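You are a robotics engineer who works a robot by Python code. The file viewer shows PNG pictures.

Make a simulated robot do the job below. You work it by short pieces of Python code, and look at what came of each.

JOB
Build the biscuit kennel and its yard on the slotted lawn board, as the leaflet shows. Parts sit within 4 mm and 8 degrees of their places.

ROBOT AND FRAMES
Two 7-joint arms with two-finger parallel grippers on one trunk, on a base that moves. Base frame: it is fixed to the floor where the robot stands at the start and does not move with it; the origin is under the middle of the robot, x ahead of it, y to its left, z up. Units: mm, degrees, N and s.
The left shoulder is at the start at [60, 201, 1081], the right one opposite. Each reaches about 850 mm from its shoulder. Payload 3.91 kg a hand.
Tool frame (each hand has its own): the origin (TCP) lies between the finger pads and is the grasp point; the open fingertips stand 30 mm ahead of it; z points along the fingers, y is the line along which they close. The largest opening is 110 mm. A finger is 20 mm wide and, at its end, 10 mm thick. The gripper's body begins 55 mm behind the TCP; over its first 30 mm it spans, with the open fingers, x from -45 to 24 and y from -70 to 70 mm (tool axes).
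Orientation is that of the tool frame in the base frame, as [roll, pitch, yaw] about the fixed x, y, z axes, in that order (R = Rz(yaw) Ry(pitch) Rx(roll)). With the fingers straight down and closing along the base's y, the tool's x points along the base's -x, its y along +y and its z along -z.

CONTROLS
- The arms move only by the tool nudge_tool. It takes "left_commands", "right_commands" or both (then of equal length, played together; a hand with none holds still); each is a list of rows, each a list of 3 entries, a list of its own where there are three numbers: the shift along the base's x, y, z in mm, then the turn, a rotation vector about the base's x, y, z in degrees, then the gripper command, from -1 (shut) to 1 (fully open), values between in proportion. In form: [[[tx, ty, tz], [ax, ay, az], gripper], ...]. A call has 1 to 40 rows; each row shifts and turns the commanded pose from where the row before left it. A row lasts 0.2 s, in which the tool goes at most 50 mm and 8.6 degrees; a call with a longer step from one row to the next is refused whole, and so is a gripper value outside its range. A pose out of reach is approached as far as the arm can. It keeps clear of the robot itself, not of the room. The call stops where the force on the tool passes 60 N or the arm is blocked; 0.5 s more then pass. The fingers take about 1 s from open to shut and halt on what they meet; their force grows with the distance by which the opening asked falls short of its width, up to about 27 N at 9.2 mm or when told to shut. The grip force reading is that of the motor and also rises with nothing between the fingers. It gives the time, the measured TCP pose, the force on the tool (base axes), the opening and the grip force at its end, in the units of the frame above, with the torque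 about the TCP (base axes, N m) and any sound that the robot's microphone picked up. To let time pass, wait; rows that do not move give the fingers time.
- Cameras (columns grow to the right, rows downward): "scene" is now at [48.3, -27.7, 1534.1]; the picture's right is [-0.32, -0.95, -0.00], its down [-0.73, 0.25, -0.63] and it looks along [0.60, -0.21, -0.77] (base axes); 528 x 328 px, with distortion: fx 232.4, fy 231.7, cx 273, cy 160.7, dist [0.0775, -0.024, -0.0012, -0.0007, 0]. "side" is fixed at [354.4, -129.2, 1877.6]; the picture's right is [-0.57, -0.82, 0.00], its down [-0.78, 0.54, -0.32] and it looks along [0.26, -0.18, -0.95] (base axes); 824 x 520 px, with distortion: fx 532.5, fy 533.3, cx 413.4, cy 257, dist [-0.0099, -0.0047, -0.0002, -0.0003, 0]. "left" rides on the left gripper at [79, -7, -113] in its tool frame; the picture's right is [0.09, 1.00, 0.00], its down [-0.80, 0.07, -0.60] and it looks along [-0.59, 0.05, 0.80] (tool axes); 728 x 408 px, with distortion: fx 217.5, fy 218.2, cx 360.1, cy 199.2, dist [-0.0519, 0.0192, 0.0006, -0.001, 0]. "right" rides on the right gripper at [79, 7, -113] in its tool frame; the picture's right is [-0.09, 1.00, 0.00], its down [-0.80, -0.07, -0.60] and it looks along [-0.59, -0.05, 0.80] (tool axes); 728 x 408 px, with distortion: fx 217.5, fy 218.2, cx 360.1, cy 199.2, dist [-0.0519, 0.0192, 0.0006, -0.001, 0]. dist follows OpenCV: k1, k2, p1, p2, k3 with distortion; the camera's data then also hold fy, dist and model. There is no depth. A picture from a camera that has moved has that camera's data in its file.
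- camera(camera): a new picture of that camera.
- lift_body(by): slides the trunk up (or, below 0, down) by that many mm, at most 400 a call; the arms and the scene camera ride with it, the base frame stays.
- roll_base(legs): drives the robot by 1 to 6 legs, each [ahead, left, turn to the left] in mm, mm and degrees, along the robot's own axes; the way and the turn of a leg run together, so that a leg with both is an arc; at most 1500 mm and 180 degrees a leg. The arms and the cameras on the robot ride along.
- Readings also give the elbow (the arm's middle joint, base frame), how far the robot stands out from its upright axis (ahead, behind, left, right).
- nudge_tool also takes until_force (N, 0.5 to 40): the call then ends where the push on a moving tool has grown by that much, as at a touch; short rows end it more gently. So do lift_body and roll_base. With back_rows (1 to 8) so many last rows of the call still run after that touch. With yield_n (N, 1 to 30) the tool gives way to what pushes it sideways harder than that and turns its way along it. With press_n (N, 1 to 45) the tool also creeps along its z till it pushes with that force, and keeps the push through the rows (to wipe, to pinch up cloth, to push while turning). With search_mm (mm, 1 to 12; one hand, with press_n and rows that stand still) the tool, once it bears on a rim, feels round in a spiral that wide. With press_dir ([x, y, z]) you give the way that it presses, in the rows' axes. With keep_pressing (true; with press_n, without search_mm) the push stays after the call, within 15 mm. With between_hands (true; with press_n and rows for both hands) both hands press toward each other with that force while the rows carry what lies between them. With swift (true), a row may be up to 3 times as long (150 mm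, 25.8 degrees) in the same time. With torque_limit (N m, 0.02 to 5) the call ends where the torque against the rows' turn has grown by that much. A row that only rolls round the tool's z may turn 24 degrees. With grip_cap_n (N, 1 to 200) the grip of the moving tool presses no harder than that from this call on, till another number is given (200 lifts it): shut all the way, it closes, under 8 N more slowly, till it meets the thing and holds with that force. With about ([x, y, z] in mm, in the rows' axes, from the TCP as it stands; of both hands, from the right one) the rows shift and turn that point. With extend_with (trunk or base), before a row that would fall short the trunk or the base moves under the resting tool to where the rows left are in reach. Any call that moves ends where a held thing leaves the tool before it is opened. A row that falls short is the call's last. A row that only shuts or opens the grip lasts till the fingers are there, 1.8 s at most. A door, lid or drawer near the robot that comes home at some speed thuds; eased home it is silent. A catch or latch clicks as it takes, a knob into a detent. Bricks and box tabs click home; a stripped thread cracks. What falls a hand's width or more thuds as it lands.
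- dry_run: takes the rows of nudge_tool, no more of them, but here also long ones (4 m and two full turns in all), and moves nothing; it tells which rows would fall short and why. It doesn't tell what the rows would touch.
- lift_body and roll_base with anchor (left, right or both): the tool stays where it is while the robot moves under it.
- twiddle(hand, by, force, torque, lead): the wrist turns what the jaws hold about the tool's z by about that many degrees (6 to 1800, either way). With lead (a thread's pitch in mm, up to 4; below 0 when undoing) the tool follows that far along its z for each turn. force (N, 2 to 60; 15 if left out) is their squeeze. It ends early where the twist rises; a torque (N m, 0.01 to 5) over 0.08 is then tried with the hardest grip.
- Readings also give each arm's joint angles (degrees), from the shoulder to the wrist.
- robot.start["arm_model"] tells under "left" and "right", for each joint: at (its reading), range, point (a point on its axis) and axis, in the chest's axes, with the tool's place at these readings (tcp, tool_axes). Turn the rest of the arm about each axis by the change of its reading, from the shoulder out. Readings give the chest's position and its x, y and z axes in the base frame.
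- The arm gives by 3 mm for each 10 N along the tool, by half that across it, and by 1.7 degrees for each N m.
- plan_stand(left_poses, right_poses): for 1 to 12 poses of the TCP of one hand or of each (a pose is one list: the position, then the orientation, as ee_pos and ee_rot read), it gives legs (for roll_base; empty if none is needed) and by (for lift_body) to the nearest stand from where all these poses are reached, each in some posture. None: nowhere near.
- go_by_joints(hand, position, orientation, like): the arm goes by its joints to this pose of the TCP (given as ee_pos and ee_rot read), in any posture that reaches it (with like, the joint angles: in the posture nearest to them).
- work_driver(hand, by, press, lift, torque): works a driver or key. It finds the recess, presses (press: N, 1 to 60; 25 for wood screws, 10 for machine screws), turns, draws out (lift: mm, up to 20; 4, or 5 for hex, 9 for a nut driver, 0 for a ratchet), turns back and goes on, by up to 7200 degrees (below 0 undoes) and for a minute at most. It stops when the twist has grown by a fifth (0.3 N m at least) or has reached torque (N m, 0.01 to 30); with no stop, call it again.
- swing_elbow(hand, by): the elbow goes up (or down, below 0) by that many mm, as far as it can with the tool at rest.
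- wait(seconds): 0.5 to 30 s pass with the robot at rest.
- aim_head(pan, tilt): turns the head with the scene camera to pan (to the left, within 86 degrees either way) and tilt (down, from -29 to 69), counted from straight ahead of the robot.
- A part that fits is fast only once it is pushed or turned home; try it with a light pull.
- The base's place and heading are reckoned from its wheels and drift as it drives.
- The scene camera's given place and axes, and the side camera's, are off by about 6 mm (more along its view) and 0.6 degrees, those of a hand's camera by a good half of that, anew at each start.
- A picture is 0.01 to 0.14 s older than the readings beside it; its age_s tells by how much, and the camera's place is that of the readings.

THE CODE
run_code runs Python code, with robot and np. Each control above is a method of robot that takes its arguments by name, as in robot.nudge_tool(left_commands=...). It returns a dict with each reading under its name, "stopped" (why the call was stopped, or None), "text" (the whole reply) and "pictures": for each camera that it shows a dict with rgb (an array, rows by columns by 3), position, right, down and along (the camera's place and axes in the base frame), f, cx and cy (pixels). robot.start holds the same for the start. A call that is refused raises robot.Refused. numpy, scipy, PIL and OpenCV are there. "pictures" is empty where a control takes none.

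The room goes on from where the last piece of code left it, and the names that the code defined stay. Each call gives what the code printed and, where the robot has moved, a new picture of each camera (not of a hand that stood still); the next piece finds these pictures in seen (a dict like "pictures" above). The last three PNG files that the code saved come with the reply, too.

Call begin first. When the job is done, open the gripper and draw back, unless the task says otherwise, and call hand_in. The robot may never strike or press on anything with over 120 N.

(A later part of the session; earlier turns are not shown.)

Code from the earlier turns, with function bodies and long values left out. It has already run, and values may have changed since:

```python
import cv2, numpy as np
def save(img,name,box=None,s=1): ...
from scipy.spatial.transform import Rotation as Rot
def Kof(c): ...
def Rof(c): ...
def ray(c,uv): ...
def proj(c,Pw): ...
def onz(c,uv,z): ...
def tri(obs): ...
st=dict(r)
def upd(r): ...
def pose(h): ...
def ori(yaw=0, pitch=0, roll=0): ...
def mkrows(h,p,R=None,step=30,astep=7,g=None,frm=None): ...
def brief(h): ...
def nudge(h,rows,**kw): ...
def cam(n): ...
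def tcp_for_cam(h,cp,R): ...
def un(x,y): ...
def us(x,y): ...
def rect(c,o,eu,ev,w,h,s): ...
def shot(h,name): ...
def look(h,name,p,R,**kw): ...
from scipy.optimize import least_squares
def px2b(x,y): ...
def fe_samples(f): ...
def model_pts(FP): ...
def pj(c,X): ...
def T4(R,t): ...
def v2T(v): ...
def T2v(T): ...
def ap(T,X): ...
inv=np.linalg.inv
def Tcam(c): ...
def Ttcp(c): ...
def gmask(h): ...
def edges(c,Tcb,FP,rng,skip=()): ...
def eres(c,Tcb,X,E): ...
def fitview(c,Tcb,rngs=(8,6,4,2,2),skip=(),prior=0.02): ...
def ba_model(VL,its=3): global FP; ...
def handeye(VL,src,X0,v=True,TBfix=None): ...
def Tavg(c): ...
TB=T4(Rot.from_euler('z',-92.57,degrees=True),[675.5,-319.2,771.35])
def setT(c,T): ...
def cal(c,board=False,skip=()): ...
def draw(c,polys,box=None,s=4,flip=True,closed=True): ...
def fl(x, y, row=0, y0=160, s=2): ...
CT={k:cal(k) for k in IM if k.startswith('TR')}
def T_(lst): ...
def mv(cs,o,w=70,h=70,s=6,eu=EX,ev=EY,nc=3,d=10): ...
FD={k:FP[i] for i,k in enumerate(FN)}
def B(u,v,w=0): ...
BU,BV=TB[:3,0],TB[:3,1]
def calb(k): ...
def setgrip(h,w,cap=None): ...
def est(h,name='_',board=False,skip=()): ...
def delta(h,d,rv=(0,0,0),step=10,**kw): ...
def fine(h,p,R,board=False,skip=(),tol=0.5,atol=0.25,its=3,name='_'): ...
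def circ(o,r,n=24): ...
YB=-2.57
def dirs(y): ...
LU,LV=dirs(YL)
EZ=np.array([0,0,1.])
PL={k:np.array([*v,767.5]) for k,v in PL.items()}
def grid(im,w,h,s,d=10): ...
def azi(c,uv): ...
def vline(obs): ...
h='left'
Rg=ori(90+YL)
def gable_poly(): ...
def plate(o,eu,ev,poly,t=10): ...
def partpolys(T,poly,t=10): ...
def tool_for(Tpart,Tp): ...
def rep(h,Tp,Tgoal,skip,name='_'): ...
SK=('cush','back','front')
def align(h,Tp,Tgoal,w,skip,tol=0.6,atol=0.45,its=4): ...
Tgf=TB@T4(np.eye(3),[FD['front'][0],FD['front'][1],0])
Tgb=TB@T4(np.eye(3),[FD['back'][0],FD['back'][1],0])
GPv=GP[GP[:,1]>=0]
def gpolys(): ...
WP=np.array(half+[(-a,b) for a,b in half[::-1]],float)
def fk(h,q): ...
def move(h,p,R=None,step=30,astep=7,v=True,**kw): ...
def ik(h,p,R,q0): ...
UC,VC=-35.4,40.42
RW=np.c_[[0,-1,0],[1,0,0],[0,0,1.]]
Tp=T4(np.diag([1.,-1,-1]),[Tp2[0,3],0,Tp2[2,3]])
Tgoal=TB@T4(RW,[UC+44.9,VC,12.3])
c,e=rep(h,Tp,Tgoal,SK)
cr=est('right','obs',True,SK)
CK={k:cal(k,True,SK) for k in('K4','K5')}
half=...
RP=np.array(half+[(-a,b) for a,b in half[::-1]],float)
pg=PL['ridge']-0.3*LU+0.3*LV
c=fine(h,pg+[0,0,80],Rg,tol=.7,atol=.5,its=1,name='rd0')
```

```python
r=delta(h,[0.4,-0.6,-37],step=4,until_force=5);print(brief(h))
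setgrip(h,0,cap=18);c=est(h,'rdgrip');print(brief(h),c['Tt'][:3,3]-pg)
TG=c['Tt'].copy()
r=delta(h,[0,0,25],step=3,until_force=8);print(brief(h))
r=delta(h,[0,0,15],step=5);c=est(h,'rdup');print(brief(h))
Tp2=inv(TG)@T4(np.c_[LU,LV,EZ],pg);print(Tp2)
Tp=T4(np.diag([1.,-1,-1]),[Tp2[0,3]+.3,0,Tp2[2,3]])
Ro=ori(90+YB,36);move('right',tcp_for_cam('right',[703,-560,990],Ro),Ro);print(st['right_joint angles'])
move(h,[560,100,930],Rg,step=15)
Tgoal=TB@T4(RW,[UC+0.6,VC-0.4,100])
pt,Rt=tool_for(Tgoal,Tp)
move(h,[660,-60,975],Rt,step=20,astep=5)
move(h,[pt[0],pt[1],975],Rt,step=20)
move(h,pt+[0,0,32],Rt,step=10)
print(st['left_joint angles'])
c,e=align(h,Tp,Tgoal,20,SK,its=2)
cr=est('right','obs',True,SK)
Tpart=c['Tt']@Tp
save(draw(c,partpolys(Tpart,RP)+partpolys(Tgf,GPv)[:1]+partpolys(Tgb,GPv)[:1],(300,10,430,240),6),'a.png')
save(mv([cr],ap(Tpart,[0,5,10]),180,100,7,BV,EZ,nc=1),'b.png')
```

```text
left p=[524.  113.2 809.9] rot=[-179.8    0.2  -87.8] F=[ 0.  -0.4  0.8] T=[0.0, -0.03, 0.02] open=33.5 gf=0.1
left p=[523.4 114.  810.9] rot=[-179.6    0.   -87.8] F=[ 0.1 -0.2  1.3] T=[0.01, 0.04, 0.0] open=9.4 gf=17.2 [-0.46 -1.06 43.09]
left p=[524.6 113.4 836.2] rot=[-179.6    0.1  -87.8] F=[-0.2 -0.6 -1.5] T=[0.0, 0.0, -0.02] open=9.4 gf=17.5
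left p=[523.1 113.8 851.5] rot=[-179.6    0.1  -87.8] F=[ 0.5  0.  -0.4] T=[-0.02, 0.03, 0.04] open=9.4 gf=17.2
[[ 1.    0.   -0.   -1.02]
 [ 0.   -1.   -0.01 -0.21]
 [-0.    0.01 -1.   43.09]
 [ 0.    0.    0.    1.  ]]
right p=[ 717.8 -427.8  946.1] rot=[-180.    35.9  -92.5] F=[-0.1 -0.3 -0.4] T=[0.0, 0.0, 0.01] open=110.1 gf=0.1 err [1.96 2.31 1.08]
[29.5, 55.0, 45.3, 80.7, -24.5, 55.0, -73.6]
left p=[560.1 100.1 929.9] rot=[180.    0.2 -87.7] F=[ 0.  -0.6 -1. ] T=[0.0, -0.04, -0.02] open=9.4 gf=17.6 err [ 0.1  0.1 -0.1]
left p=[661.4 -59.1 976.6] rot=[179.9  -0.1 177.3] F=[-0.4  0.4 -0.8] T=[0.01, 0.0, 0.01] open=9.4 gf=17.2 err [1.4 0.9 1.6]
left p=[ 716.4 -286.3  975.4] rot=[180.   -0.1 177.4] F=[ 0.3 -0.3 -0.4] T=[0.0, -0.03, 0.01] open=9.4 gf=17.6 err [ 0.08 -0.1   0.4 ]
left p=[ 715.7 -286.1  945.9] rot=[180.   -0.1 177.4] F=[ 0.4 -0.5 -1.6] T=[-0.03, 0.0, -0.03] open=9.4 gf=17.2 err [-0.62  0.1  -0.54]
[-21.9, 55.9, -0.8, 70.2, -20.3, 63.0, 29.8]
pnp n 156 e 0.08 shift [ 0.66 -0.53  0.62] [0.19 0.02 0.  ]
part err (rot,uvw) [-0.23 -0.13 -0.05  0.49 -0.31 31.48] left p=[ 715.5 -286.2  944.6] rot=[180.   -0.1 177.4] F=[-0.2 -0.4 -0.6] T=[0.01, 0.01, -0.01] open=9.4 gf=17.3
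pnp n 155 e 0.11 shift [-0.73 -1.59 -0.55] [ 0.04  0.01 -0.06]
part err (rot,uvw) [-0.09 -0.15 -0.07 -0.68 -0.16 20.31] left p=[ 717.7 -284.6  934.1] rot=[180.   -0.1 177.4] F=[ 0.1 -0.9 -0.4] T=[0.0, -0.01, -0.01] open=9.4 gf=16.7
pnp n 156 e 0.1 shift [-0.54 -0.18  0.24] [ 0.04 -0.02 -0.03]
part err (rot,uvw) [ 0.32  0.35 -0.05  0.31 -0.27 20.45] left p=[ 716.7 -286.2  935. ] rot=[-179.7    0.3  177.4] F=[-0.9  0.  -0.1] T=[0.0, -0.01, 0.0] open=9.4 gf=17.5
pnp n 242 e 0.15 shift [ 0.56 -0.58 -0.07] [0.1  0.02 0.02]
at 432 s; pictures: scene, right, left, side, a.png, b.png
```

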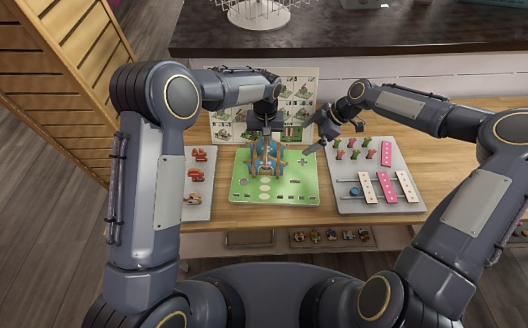

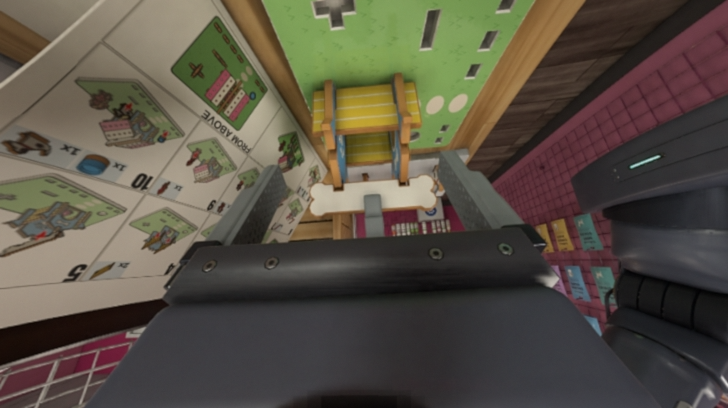

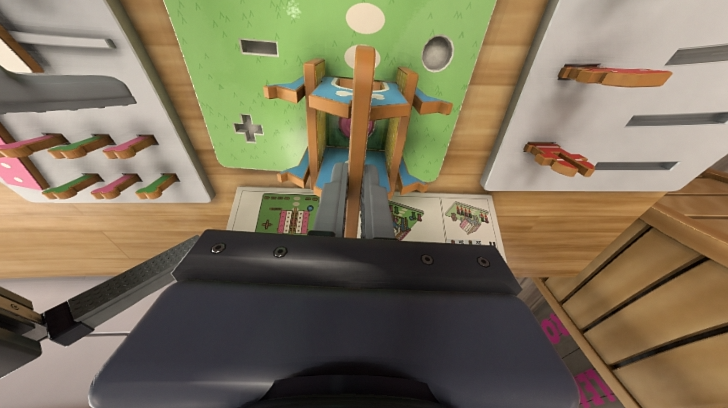

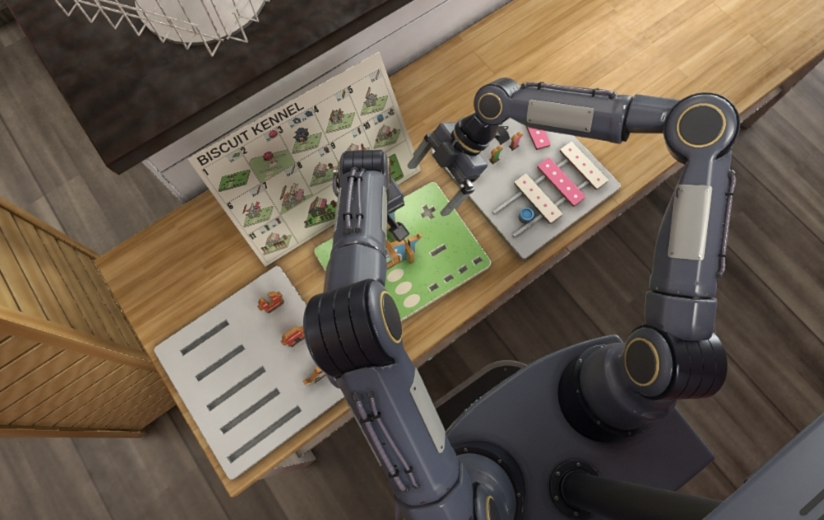

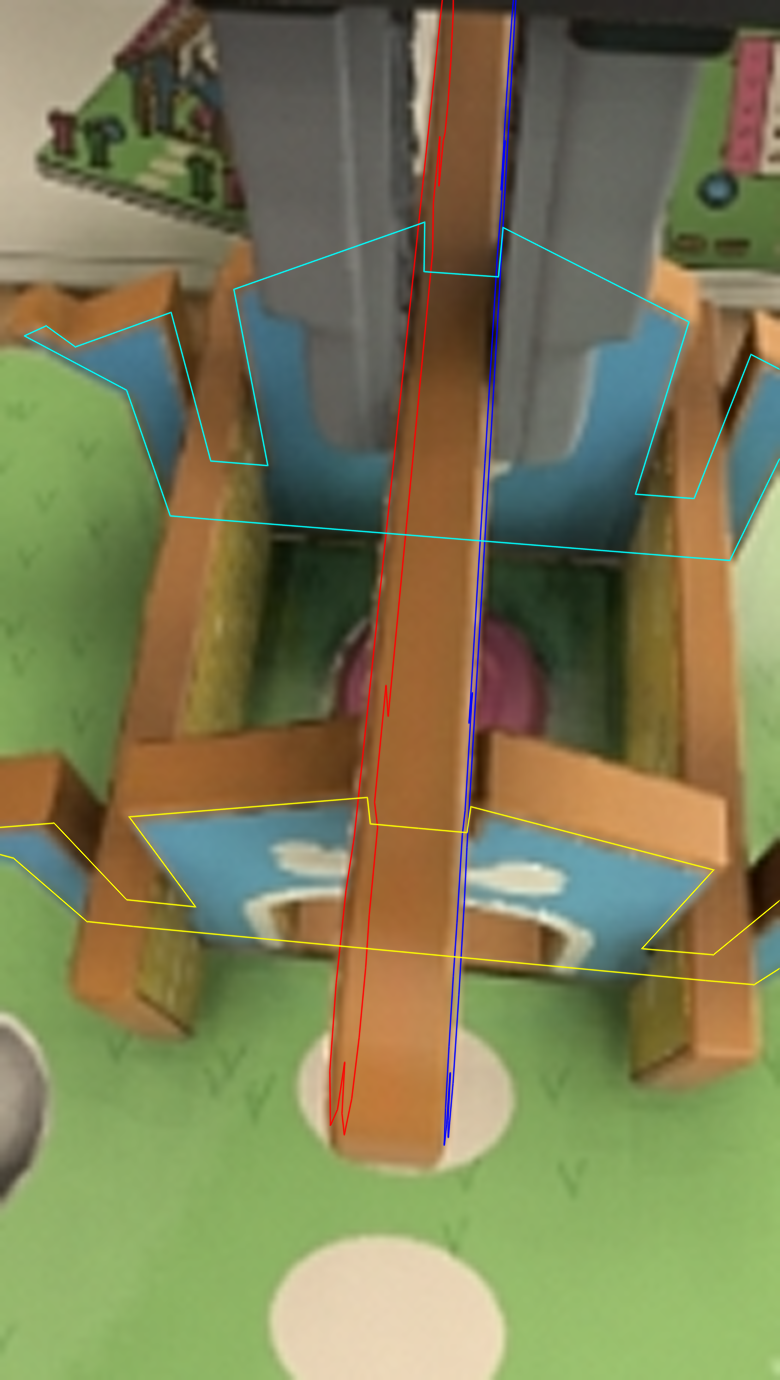

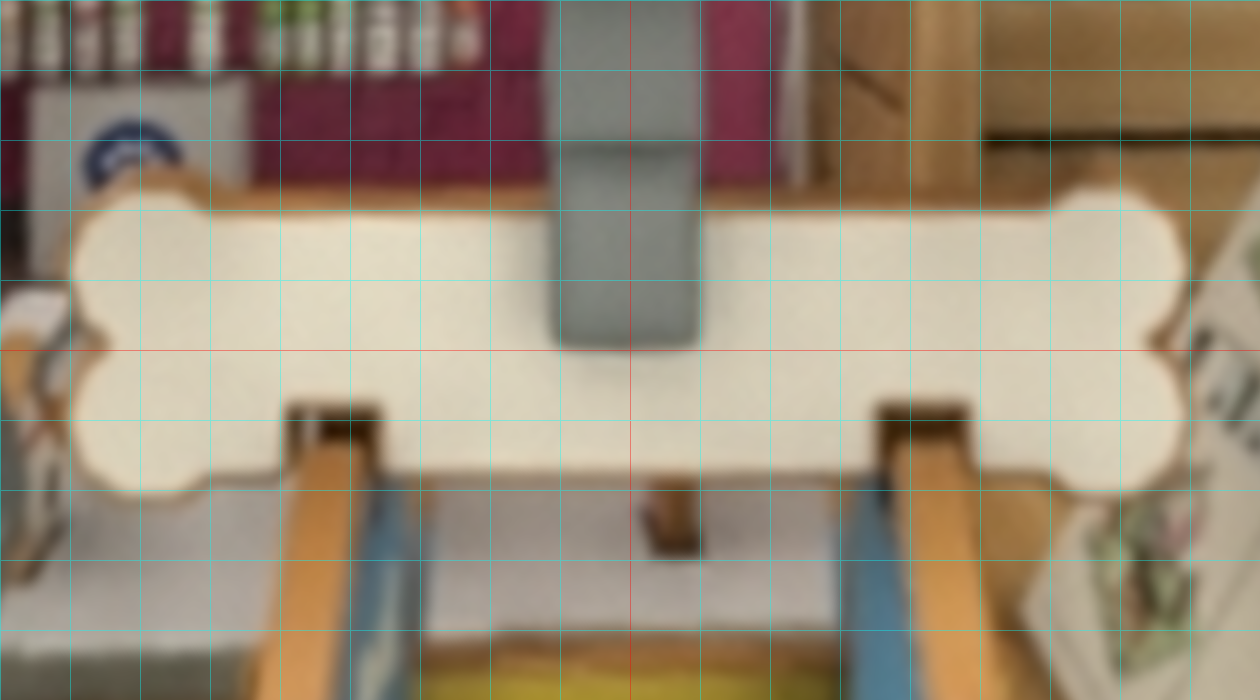

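```python
r=delta(h,BU*0.4+[0,0,-e[5]-2],step=1.5,until_force=3)
c,e=rep(h,Tp,Tgoal,SK)
cr=est('right','obs',True,SK)
save(mv([cr],ap(Tgoal,[0,5,10]),180,100,7,BV,EZ,nc=1),'b.png')
```

```text
STOPPED: stopped in row 14 (left hand): the force on the tool changed by as much as was asked; the commanded pose now lies on the row's line, as far along as the tool got
pnp n 157 e 0.1 shift [ 0.13 -0.38 -0.28] [0.03 0.01 0.01]
part err (rot,uvw) [ 0.33  0.3  -0.07  0.54 -0.48  2.94] left p=[ 715.6 -285.9  917.1] rot=[-179.7    0.3  177.4] F=[0.  0.  0.6] T=[-0.03, 0.0, -0.02] open=9.4 gf=17.6
pnp n 243 e 0.14 shift [ 0.66 -0.53 -0.16] [0.1  0.05 0.03]
at 436 s; pictures: scene, left, side, b.png
```

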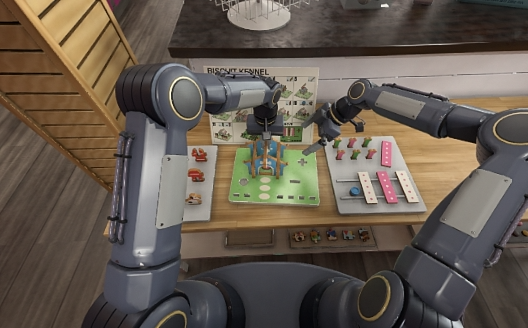

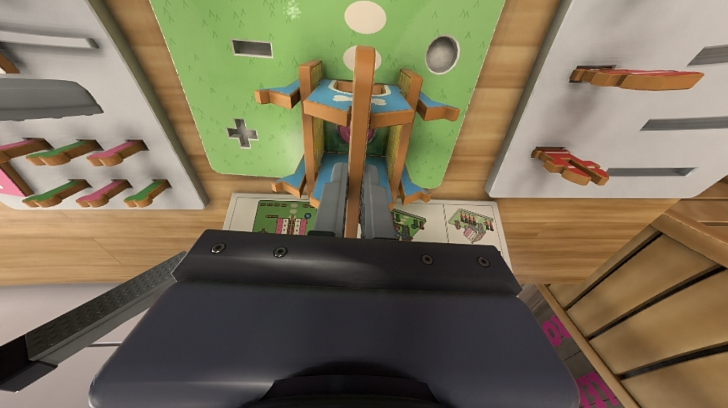

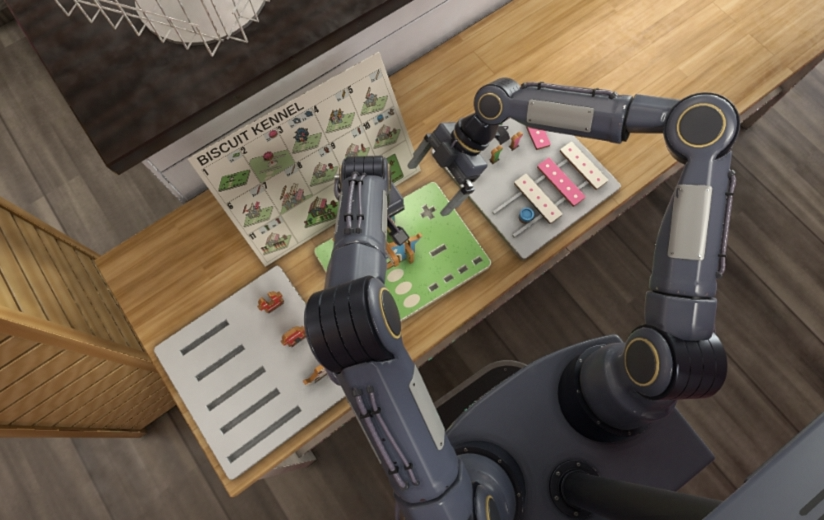

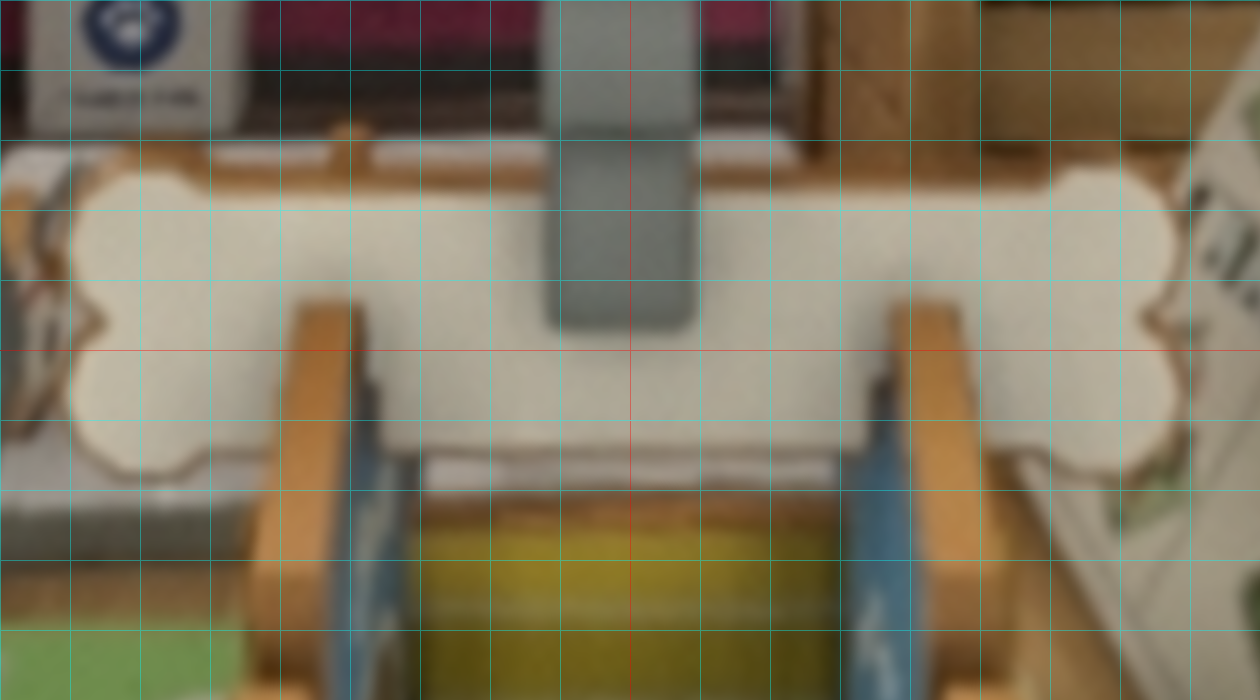

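```python
setgrip(h,30);delta(h,[0,0,45],step=8)
TR_=Tgoal.copy()
cr=est('right','obs',True,SK)
save(mv([cr],ap(Tgoal,[0,5,10]),180,100,7,BV,EZ,nc=1),'b.png')
move('right',[640,-620,950],ori(20));print(st['right_joint angles'])
move(h,[590,-283,965],ori(YB,10))
setgrip(h,110)
look(h,'K6',(610,-240,905),ori(YB,30));print(st['left_joint angles'])
look(h,'K7',(610,-325,905),ori(YB,30));print(st['left_joint angles'])
CK={k:cal(k,True,SK) for k in('K6','K7')}
save(np.vstack([mv([CK[k]],B(UC,FD['front'][1]-5.4,95),180,90,8,BU,EZ,nc=1) for k in('K6','K7')]),'a.png')
move(h,[600,-120,960],ori(0,0));print(st['left_joint angles'])
```

```text
pnp n 242 e 0.14 shift [ 0.68 -0.52 -0.12] [0.09 0.05 0.04]
right p=[ 641.7 -618.9  949.8] rot=[ 179.9    0.1 -159.8] F=[ 0.4  0.2 -0.3] T=[-0.01, -0.03, 0.03] open=110.1 gf=0.0 err [ 1.7  1.1 -0.2]
[19.7, 31.6, 12.5, 94.3, -32.3, 55.8, -10.9]
left p=[ 590.8 -282.2  966.2] rot=[179.9  10.1 177.4] F=[-0.3 -0.7 -0.1] T=[0.01, -0.02, -0.02] open=30.3 gf=0.1 err [0.8 0.8 1.2]
[-60.1, 52.4, -45.0, 122.3, -48.0, -4.5, 75.0]
[-62.8, 55.8, -34.7, 113.1, -41.9, 7.3, 77.9]
pnp n 315 e 0.13 shift [-0.49 -0.57  0.14] [ 0.03 -0.06  0.02]
pnp n 343 e 0.1 shift [ 0.02 -0.28  1.1 ] [0.06 0.05 0.  ]
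left p=[ 600.3 -121.7  963. ] rot=[179.7   0.  179.9] F=[0.3 0.4 0.6] T=[-0.01, -0.02, 0.0] open=110.2 gf=0.1 err [ 0.3 -1.7  3. ]
[-10.5, 28.4, -4.4, 106.5, -24.0, 50.0, 23.0]
at 451 s; pictures: scene, right, left, side, b.png, a.png
```

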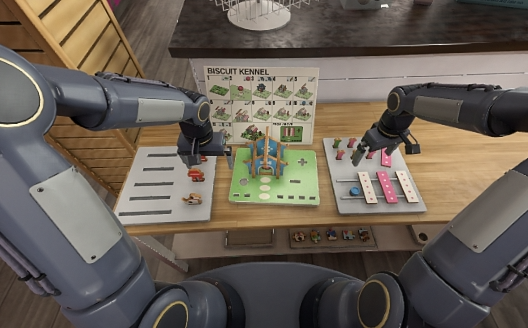

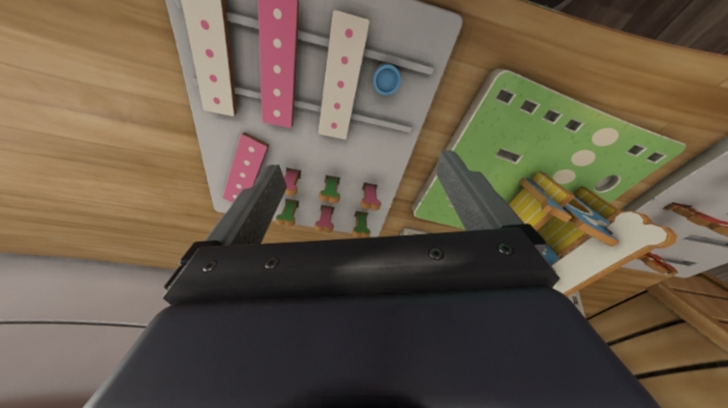

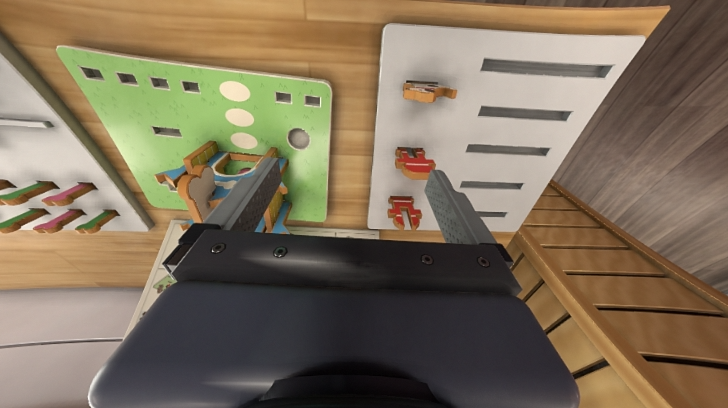

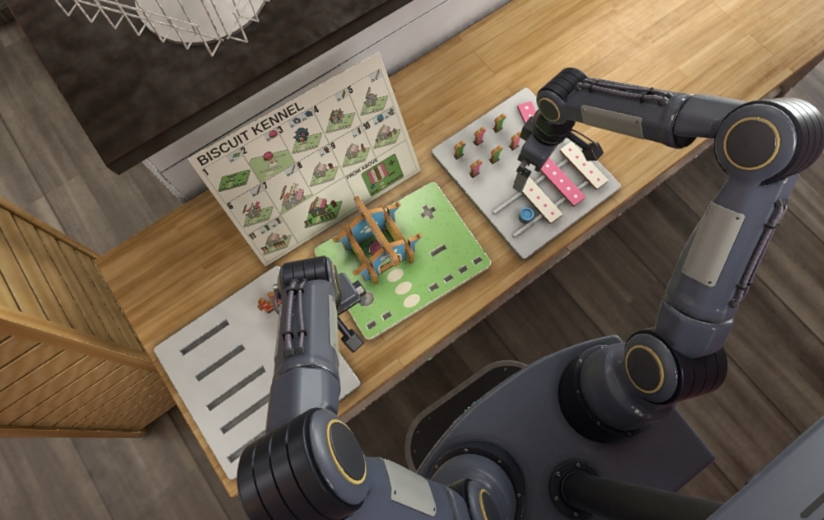

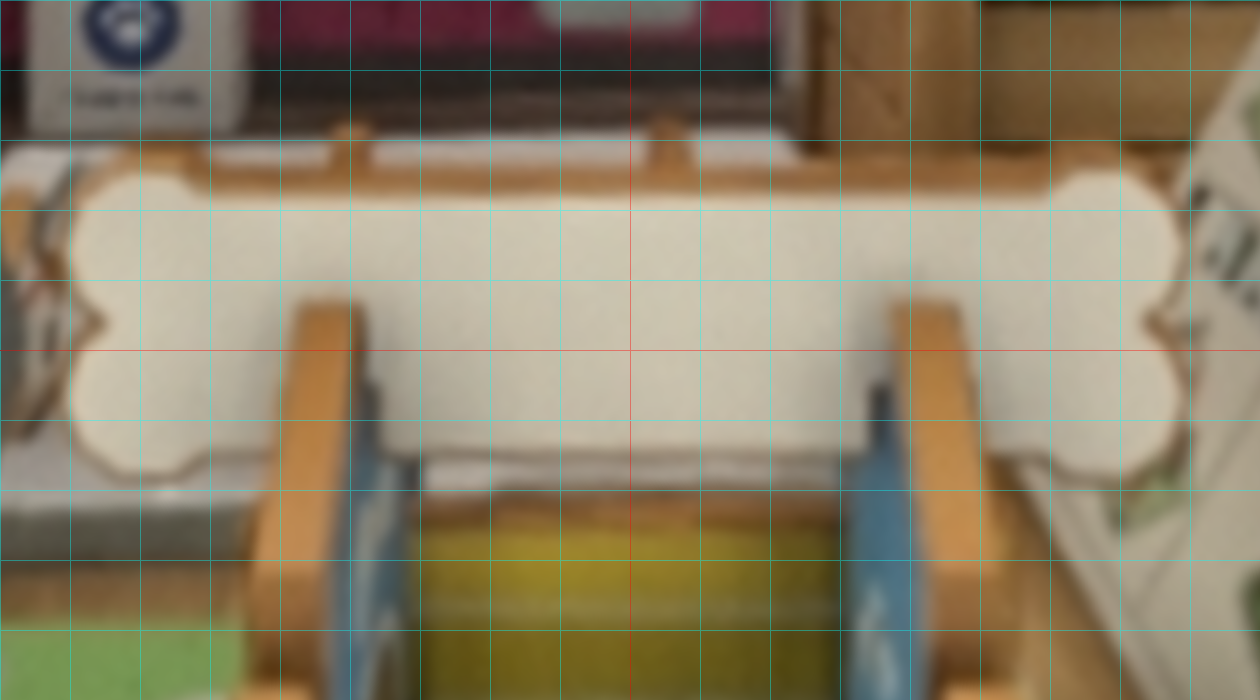

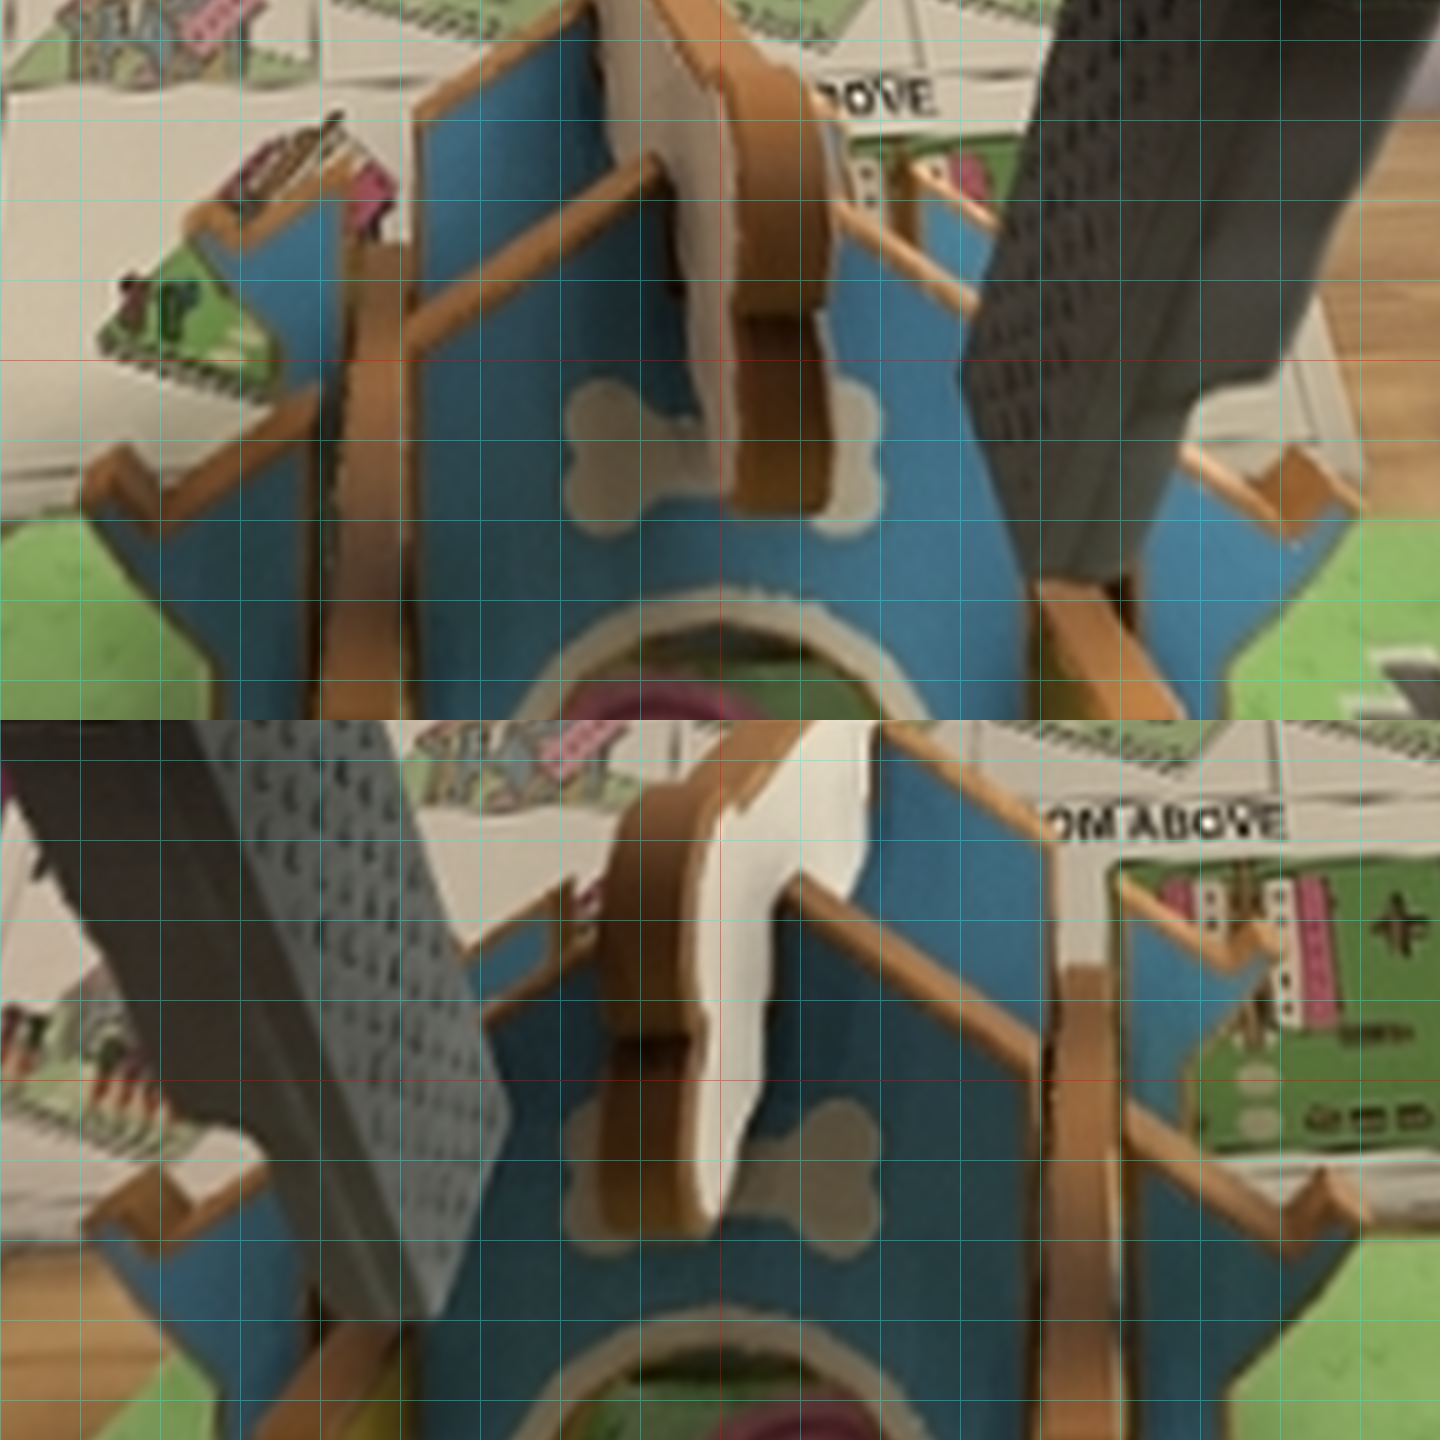

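```python
al=np.radians(35)
def roof(s,dist,nn=0,dv=0):
    # plank frame: x to the front, y along the slope (to +y world), z = -normal (like the tool); origin at underside centre
    es=np.array([s*np.cos(al),0,-np.sin(al)]);n=np.array([s*np.sin(al),0,np.cos(al)])
    o=np.array([UC+0.7+s*70.6,VC-0.3+dv,73.8])-dist*es+nn*n
    return T4(ori(YB,0,35*s),ap(TB,o))
for s in(1,-1):
    for d in(18,54):
        T=roof(s,d,31);p=T[:3,3];R=Rot.from_matrix(T[:3,:3])
        for hh in('right','left'):
            q,e=ik(hh,p,R,[0,50,0,80,-20,55,20]);print(s,d,hh,p,q,round(e,2))
print(robot.dry_run(right_commands=mkrows('right',roof(-1,18,80)[:3,3],ori(YB,0,-35),step=60,astep=8))['text'])
def rectpoly(o,yaw,l=128,w=36):
    U,V=dirs(yaw);return np.array([o+a*w/2*U+b*l/2*V for a,b in((-1,-1),(1,-1),(1,1),(-1,1))])
PK={'w1':((613.3,-647.9,785.3),2.2),'p1':((616.2,-717.7,785.5),2.2),'w2':((618.9,-788,785.6),2.2),'p2':((771,-764.5,777.5),-17)}
ims=[]
for k,(o,y) in PK.items():
    U,V=dirs(y);ims.append(mv([CT['TR7'],CT['TR2' if k!='p2' else 'TR3']],o,50,150,6,U,V,nc=2))
save(np.hstack(ims[:2]),'a.png');save(np.hstack(ims[2:]),'b.png')
```

```text
1 18 right [ 713.83 -359.9   880.87] [11.8  58.2  22.43 81.28 -6.01 41.26  6.77] 0.01
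1 18 left [ 713.83 -359.9   880.87] [-38.07  87.71 -11.19  36.15 -32.69  90.91  41.68] 0.03
1 54 right [ 715.16 -330.44  901.52] [ 7.41 57.34 22.02 80.47 -5.4  41.71 10.5 ] 0.01
1 54 left [ 715.16 -330.44  901.52] [-37.21  81.18 -11.51  44.85 -33.76  87.83  41.46] 0.02
-1 18 right [ 720.44 -212.77  880.87] [-36.83 104.07 -11.52   2.   -31.43 108.37  37.76] 2.76
-1 18 left [ 720.44 -212.77  880.87] [15.4  58.34 22.49 77.2  -5.6  48.78 -1.1 ] 0.01
-1 54 right [ 719.12 -242.23  901.52] [-37.49  90.88 -11.07  25.33 -31.28  99.35  41.68] 0.05
-1 54 left [ 719.12 -242.23  901.52] [11.52 57.05 22.47 77.68 -5.08 48.5   2.65] 0.01
right hand would fall short: row 8 (row 8: the arm would meet the other arm; short by 42.0 mm and 4.0 degrees; no clear posture reaches the last pose from here; it does with the base 0.0 mm ahead and 200.0 to the left; with extend_with the robot looks for a place from which the rows are in reach)
at 451 s; pictures: scene, side, a.png, b.png
```

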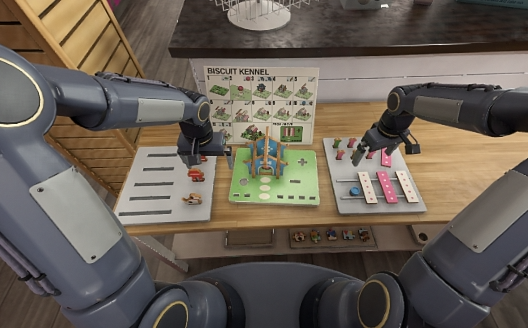

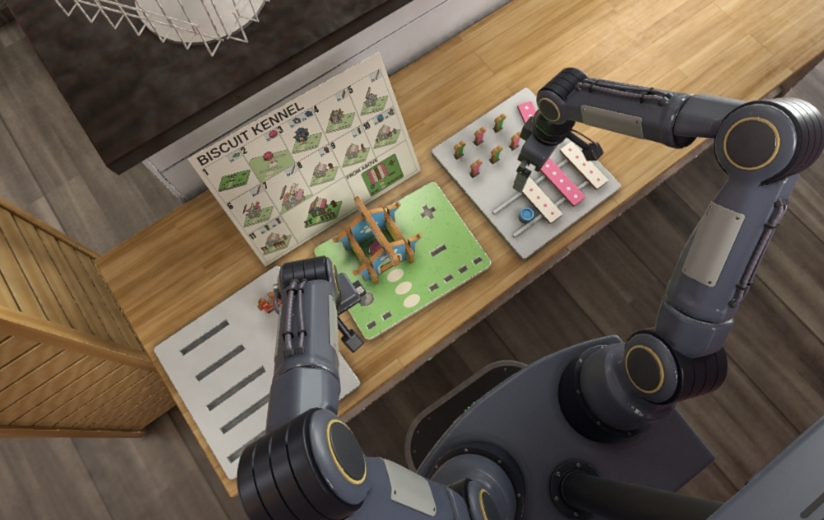

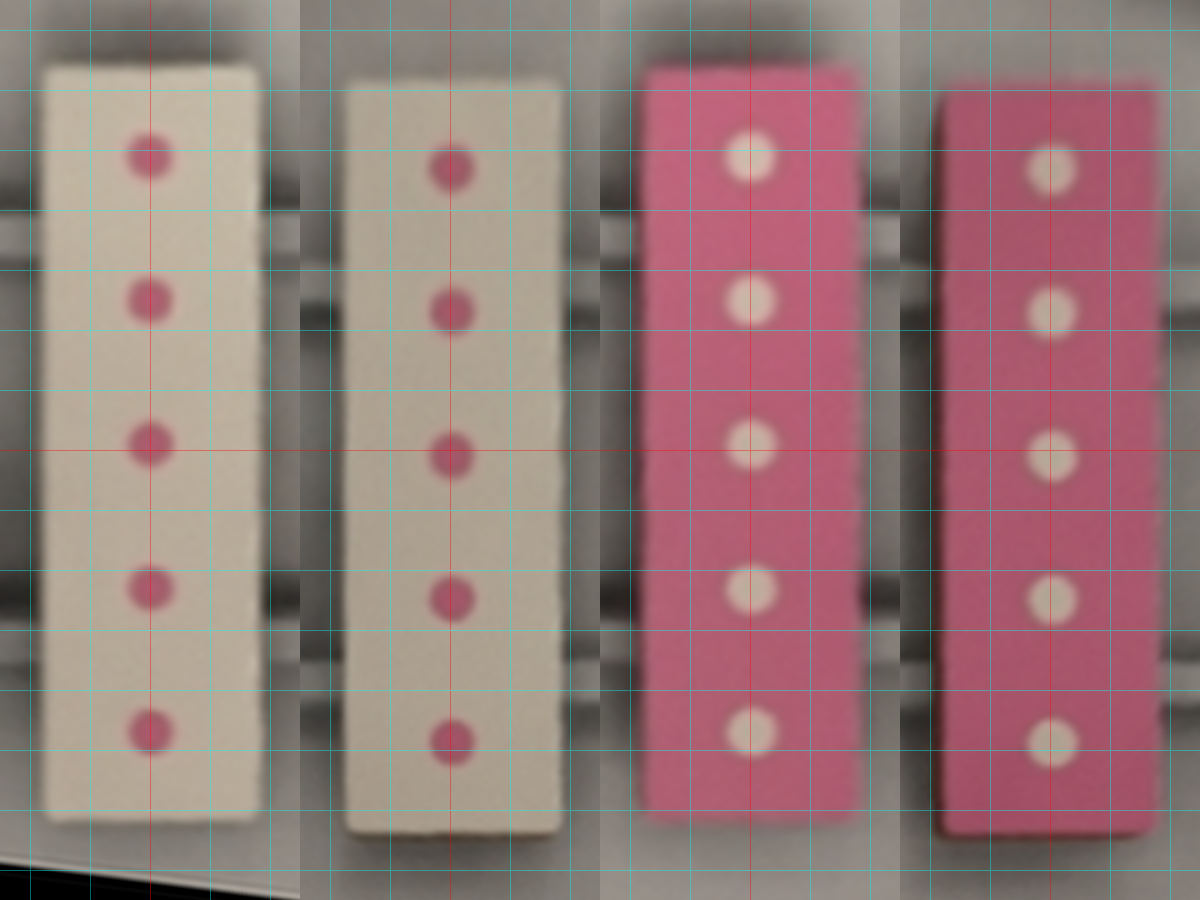

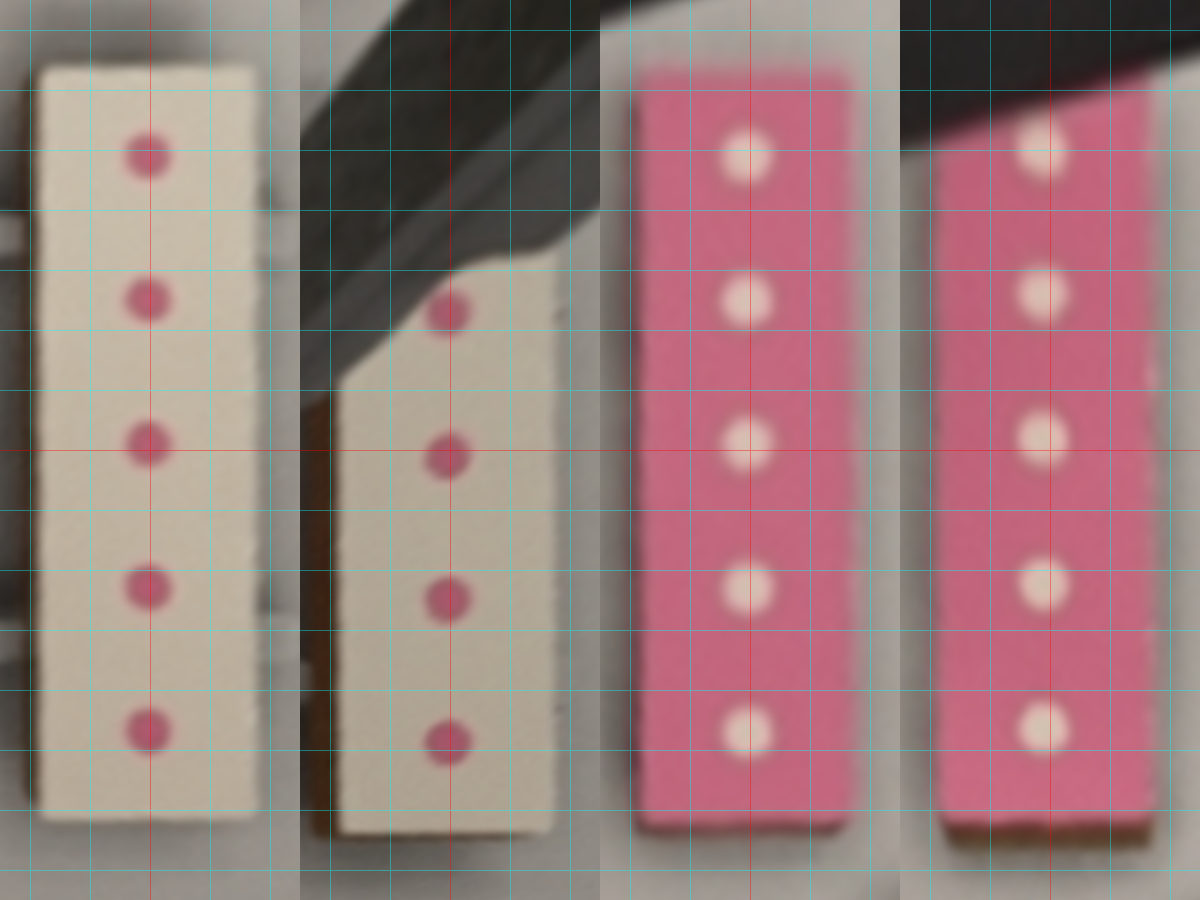

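```python
def plankpolys(T):
    # T: x to the front, z down, origin at underside centre
    top=ap(T,[[-63,-18,-10],[63,-18,-10],[63,18,-10],[-63,18,-10]]);bot=ap(T,[[-63,-18,0],[63,-18,0],[63,18,0],[-63,18,0]])
    return [top,bot]+[ap(T,circ([x,0,-10],4)) for x in(-48,-24,0,24,48)]
def dots(c,T,pink):
    im=c['rgb'].astype(float);g=(im[...,1]/(im[...,0]+8));out=[]
    for x in(-48,-24,0,24,48):
        X=ap(T,[x,0,-10]);p=proj(c,X)[0];ring=proj(c,ap(T,circ([x,0,-10],8.5)))
        if ring.min()<1 or ring[:,0].max()>726 or ring[:,1].max()>(232 if c['h']=='left' else 230): continue
        for it in range(2):
            mk=np.zeros(g.shape,np.uint8);cv2.fillPoly(mk,[ring.round().astype(np.int32)],1)
            ys,xs=np.nonzero(mk);v=g[ys,xs]*(1 if pink else -1);lo,hi=np.percentile(v,[30,95])
            w=np.clip((v-lo)/(hi-lo+1e-6)-.3,0,.4);q=np.array([xs@w,ys@w])/w.sum();ring=ring+q-p;p=q
        if hi-lo>.12: out.append((x,q))
    return out
def fitplank(c,T,pink,free=(0,1,2,3,4,5),sig=(.3,1,2,3,3,1)):
    D=dots(c,T,pink);X=np.array([[x,0,-10] for x,q in D]);Q=np.array([q for x,q in D])
    so=least_squares(lambda v:np.r_[(proj(c,ap(T@v2T(v),X))-Q).ravel()/.15,v/np.array(sig)],np.zeros(6))
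    print('plank fit n',len(D),'d',so.x,'res',np.abs(so.fun[:-6]).max().round(1)*.15)
    return T@v2T(so.x)
h='right';setgrip(h,52)
Tk=T4(ori(2.2),[616.2,-717.7,775.5])
move(h,Tk[:3,3]+[0,0,120],ori(2.2));move(h,Tk[:3,3]+[0,0,55],ori(2.2),step=12)
c=est(h,'p1a');Tk=fitplank(c,Tk,True);print(T2v(Tk),Rot.from_matrix(Tk[:3,:3]).as_euler('xyz',degrees=True),c['Tt'][:3,3])
save(draw(c,plankpolys(Tk),s=6),'a.png')
```

```text
right p=[ 615.4 -716.8  896.1] rot=[-179.9   -0.2 -177.8] F=[-0.4  0.7  0.5] T=[-0.01, -0.01, 0.0] open=51.9 gf=0.1 err [-0.8  0.9  0.6]
right p=[ 615.8 -717.2  832.5] rot=[-179.9    0.1 -177.7] F=[ 0.1 -1.4  0.1] T=[-0.01, -0.01, -0.02] open=51.9 gf=0.1 err [-0.4  0.5  2. ]
plank fit n 5 d [-0.    0.16 -0.01 -0.46 -0.16  0.12] res 0.045
[   3.47 -179.8     0.    616.67 -717.84  775.38] [ 180.     -0.16 -177.79] [ 616.1  -717.54  829.83]
at 457 s; pictures: scene, right, side, a.png
```

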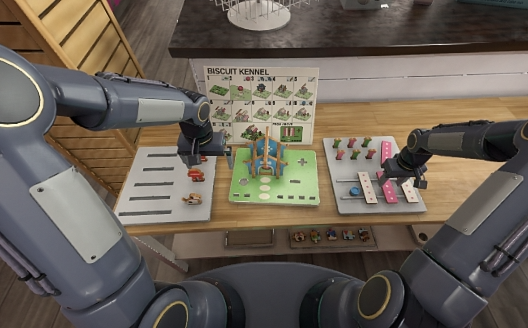

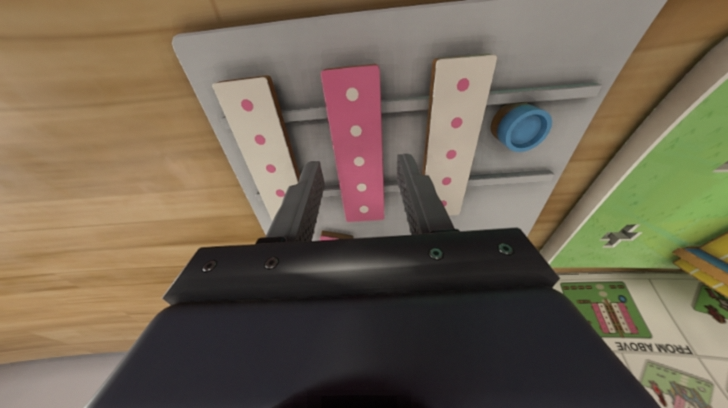

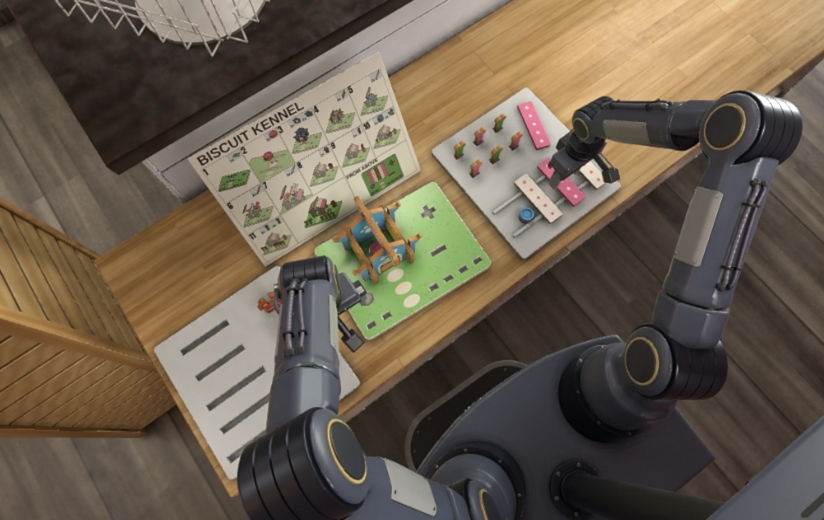

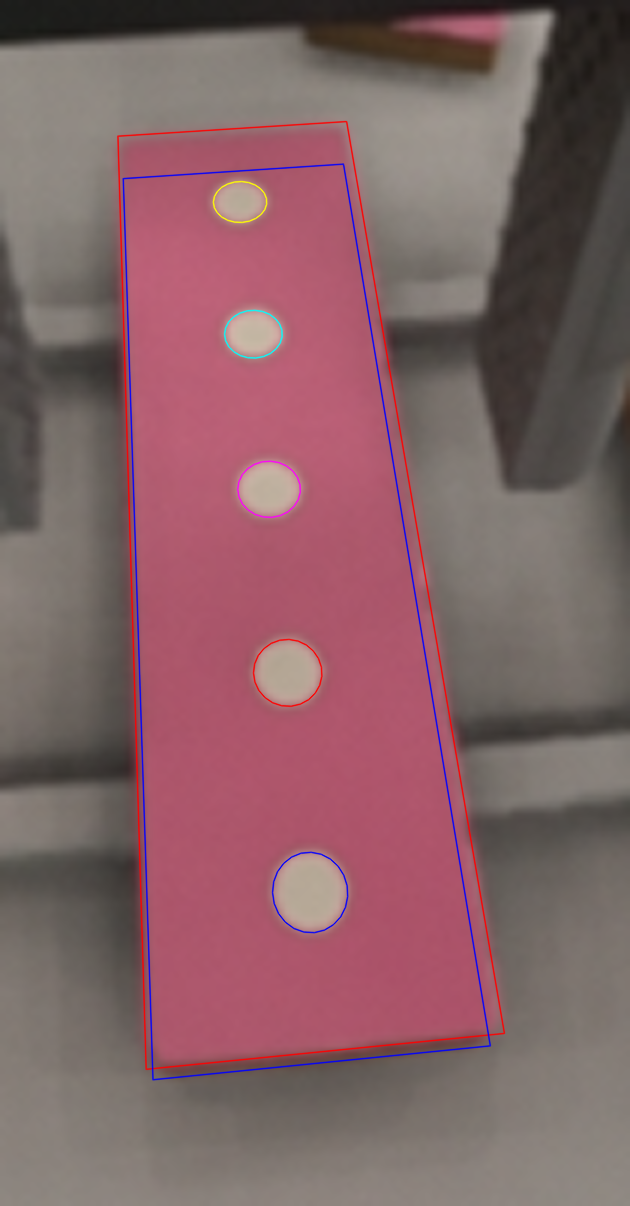

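```python
def pickplank(h,Tk,pink,zoff,name):
    c=est(h);Tk=fitplank(c,Tk,pink);d=Tk[:3,3]+[0,0,zoff]-c['Tt'][:3,3]
    yw=(Rot.from_matrix(Tk[:3,:3])*Rot.from_matrix(c['Tt'][:3,:3]).inv()).as_rotvec(degrees=True)[2]
    delta(h,d,[0,0,yw],step=3,until_force=4)
    c=est(h);Tk=fitplank(c,Tk,pink);rel=T2v(inv(c['Tt'])@Tk);print('plank in tool',rel,brief(h))
    return c,Tk,rel
def gripplank(h,rel,pink,cap=14):
    setgrip(h,0,cap=cap);print(brief(h))
    delta(h,[0,0,12],step=3);delta(h,[0,0,30],step=8)
    c=est(h);Tk=fitplank(c,c['Tt']@v2T([0,0,0,rel[3],0,rel[5]]),pink);Tp=inv(c['Tt'])@Tk;print('in hand',T2v(Tp),brief(h))
    return c,Tp
c,Tk,rel=pickplank(h,Tk,True,28,'p1')
c,Tp=gripplank(h,rel,True)
move(h,[640,-600,940],ori(YB,0,10),step=20)
Tgoal=roof(1,19.0)
pt,Rt=tool_for(Tgoal@T4(np.eye(3),[0,0,-70]),Tp)
move(h,pt,Rt,step=15,astep=4)
pt,Rt=tool_for(Tgoal@T4(np.eye(3),[0,0,-22]),Tp)
move(h,pt,Rt,step=8);print(st['right_joint angles'])
c=est(h,'_',True,SK);Tk=fitplank(c,c['Tt']@Tp,True);Tp=inv(c['Tt'])@Tk;print(T2v(Tp),T2v(inv(Tgoal)@Tk))
half=[(0,104),(6.5,104),(6.5,118.6),(38,96.6),(38,31),(50.5,31),(50.5,87.9),(70.6,73.8),(75.7,81.2),(80.5,77.5),(63.5,58),(63.5,0),(0,0)]
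GPv=np.array(half+[(-a,b) for a,b in half[::-1]],float)
Tgf=TB@T4(np.eye(3),[UC+.7,FD['front'][1]-.3,0]);Tgb=TB@T4(np.eye(3),[UC+.7,FD['back'][1]-.3,0])
save(draw(c,plankpolys(Tk)[:2]+gpolys(),(250,20,480,240),6),'a.png')
```

```text
plank fit n 5 d [ 0.   -0.09 -0.02 -0.03  0.    0.13] res 0.045
plank fit n 4 d [-0.   -0.16  0.02 -0.35 -0.19 -0.48] res 0.045
plank in tool [-0.17  0.05  0.06  1.16  0.73 28.13] right p=[ 618.5 -718.5  804.2] rot=[-179.9    0.1 -177.7] F=[-0.1 -0.8 -0.9] T=[-0.01, -0.02, -0.02] open=51.9 gf=0.0
right p=[ 618.9 -718.5  804.4] rot=[-180.     0.  -177.7] F=[-0.2  0.2 -0.5] T=[-0.01, -0.01, 0.02] open=35.4 gf=12.8
plank fit n 4 d [0.   0.   0.01 0.42 0.15 0.08] res 0.03
in hand [ 0.    0.    0.01  1.58  0.15 28.21] right p=[ 617.6 -718.3  847.5] rot=[-180.    -0.1 -177.7] F=[-0.2 -0.3 -1.1] T=[0.02, 0.0, 0.01] open=35.4 gf=13.3
right p=[ 640.4 -601.8  938.9] rot=[169.9   0.1 177.1] F=[-0.1 -0.1 -1.3] T=[0.01, 0.0, 0.0] open=35.4 gf=13.1 err [ 0.4 -1.8 -1.1]
right p=[ 713.3 -395.8  937. ] rot=[145.1   0.2 177.2] F=[-0.5  0.4 -0.7] T=[-0.01, 0.01, 0.0] open=35.4 gf=12.2 err [-0.42  1.98  0.6 ]
right p=[ 714.8 -370.5  896.3] rot=[145.    0.  177.6] F=[ 0.2 -0.7 -0.4] T=[0.0, -0.03, -0.02] open=35.4 gf=13.3 err [-0.15 -0.22 -0.79]
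[13.1, 56.0, 23.7, 81.9, -6.7, 43.0, 7.2]
pnp n 127 e 0.11 shift [0.9  0.24 0.04] [-0.01  0.09 -0.04]
plank fit n 4 d [ 0.   -0.08 -0.04 -0.07  0.01  0.07] res 0.015
[ 0.   -0.08 -0.03  1.51  0.16 28.27] [  0.05   0.04  -0.05  -0.49  -0.77 -20.7 ]
at 473 s; pictures: scene, right, side, a.png
```

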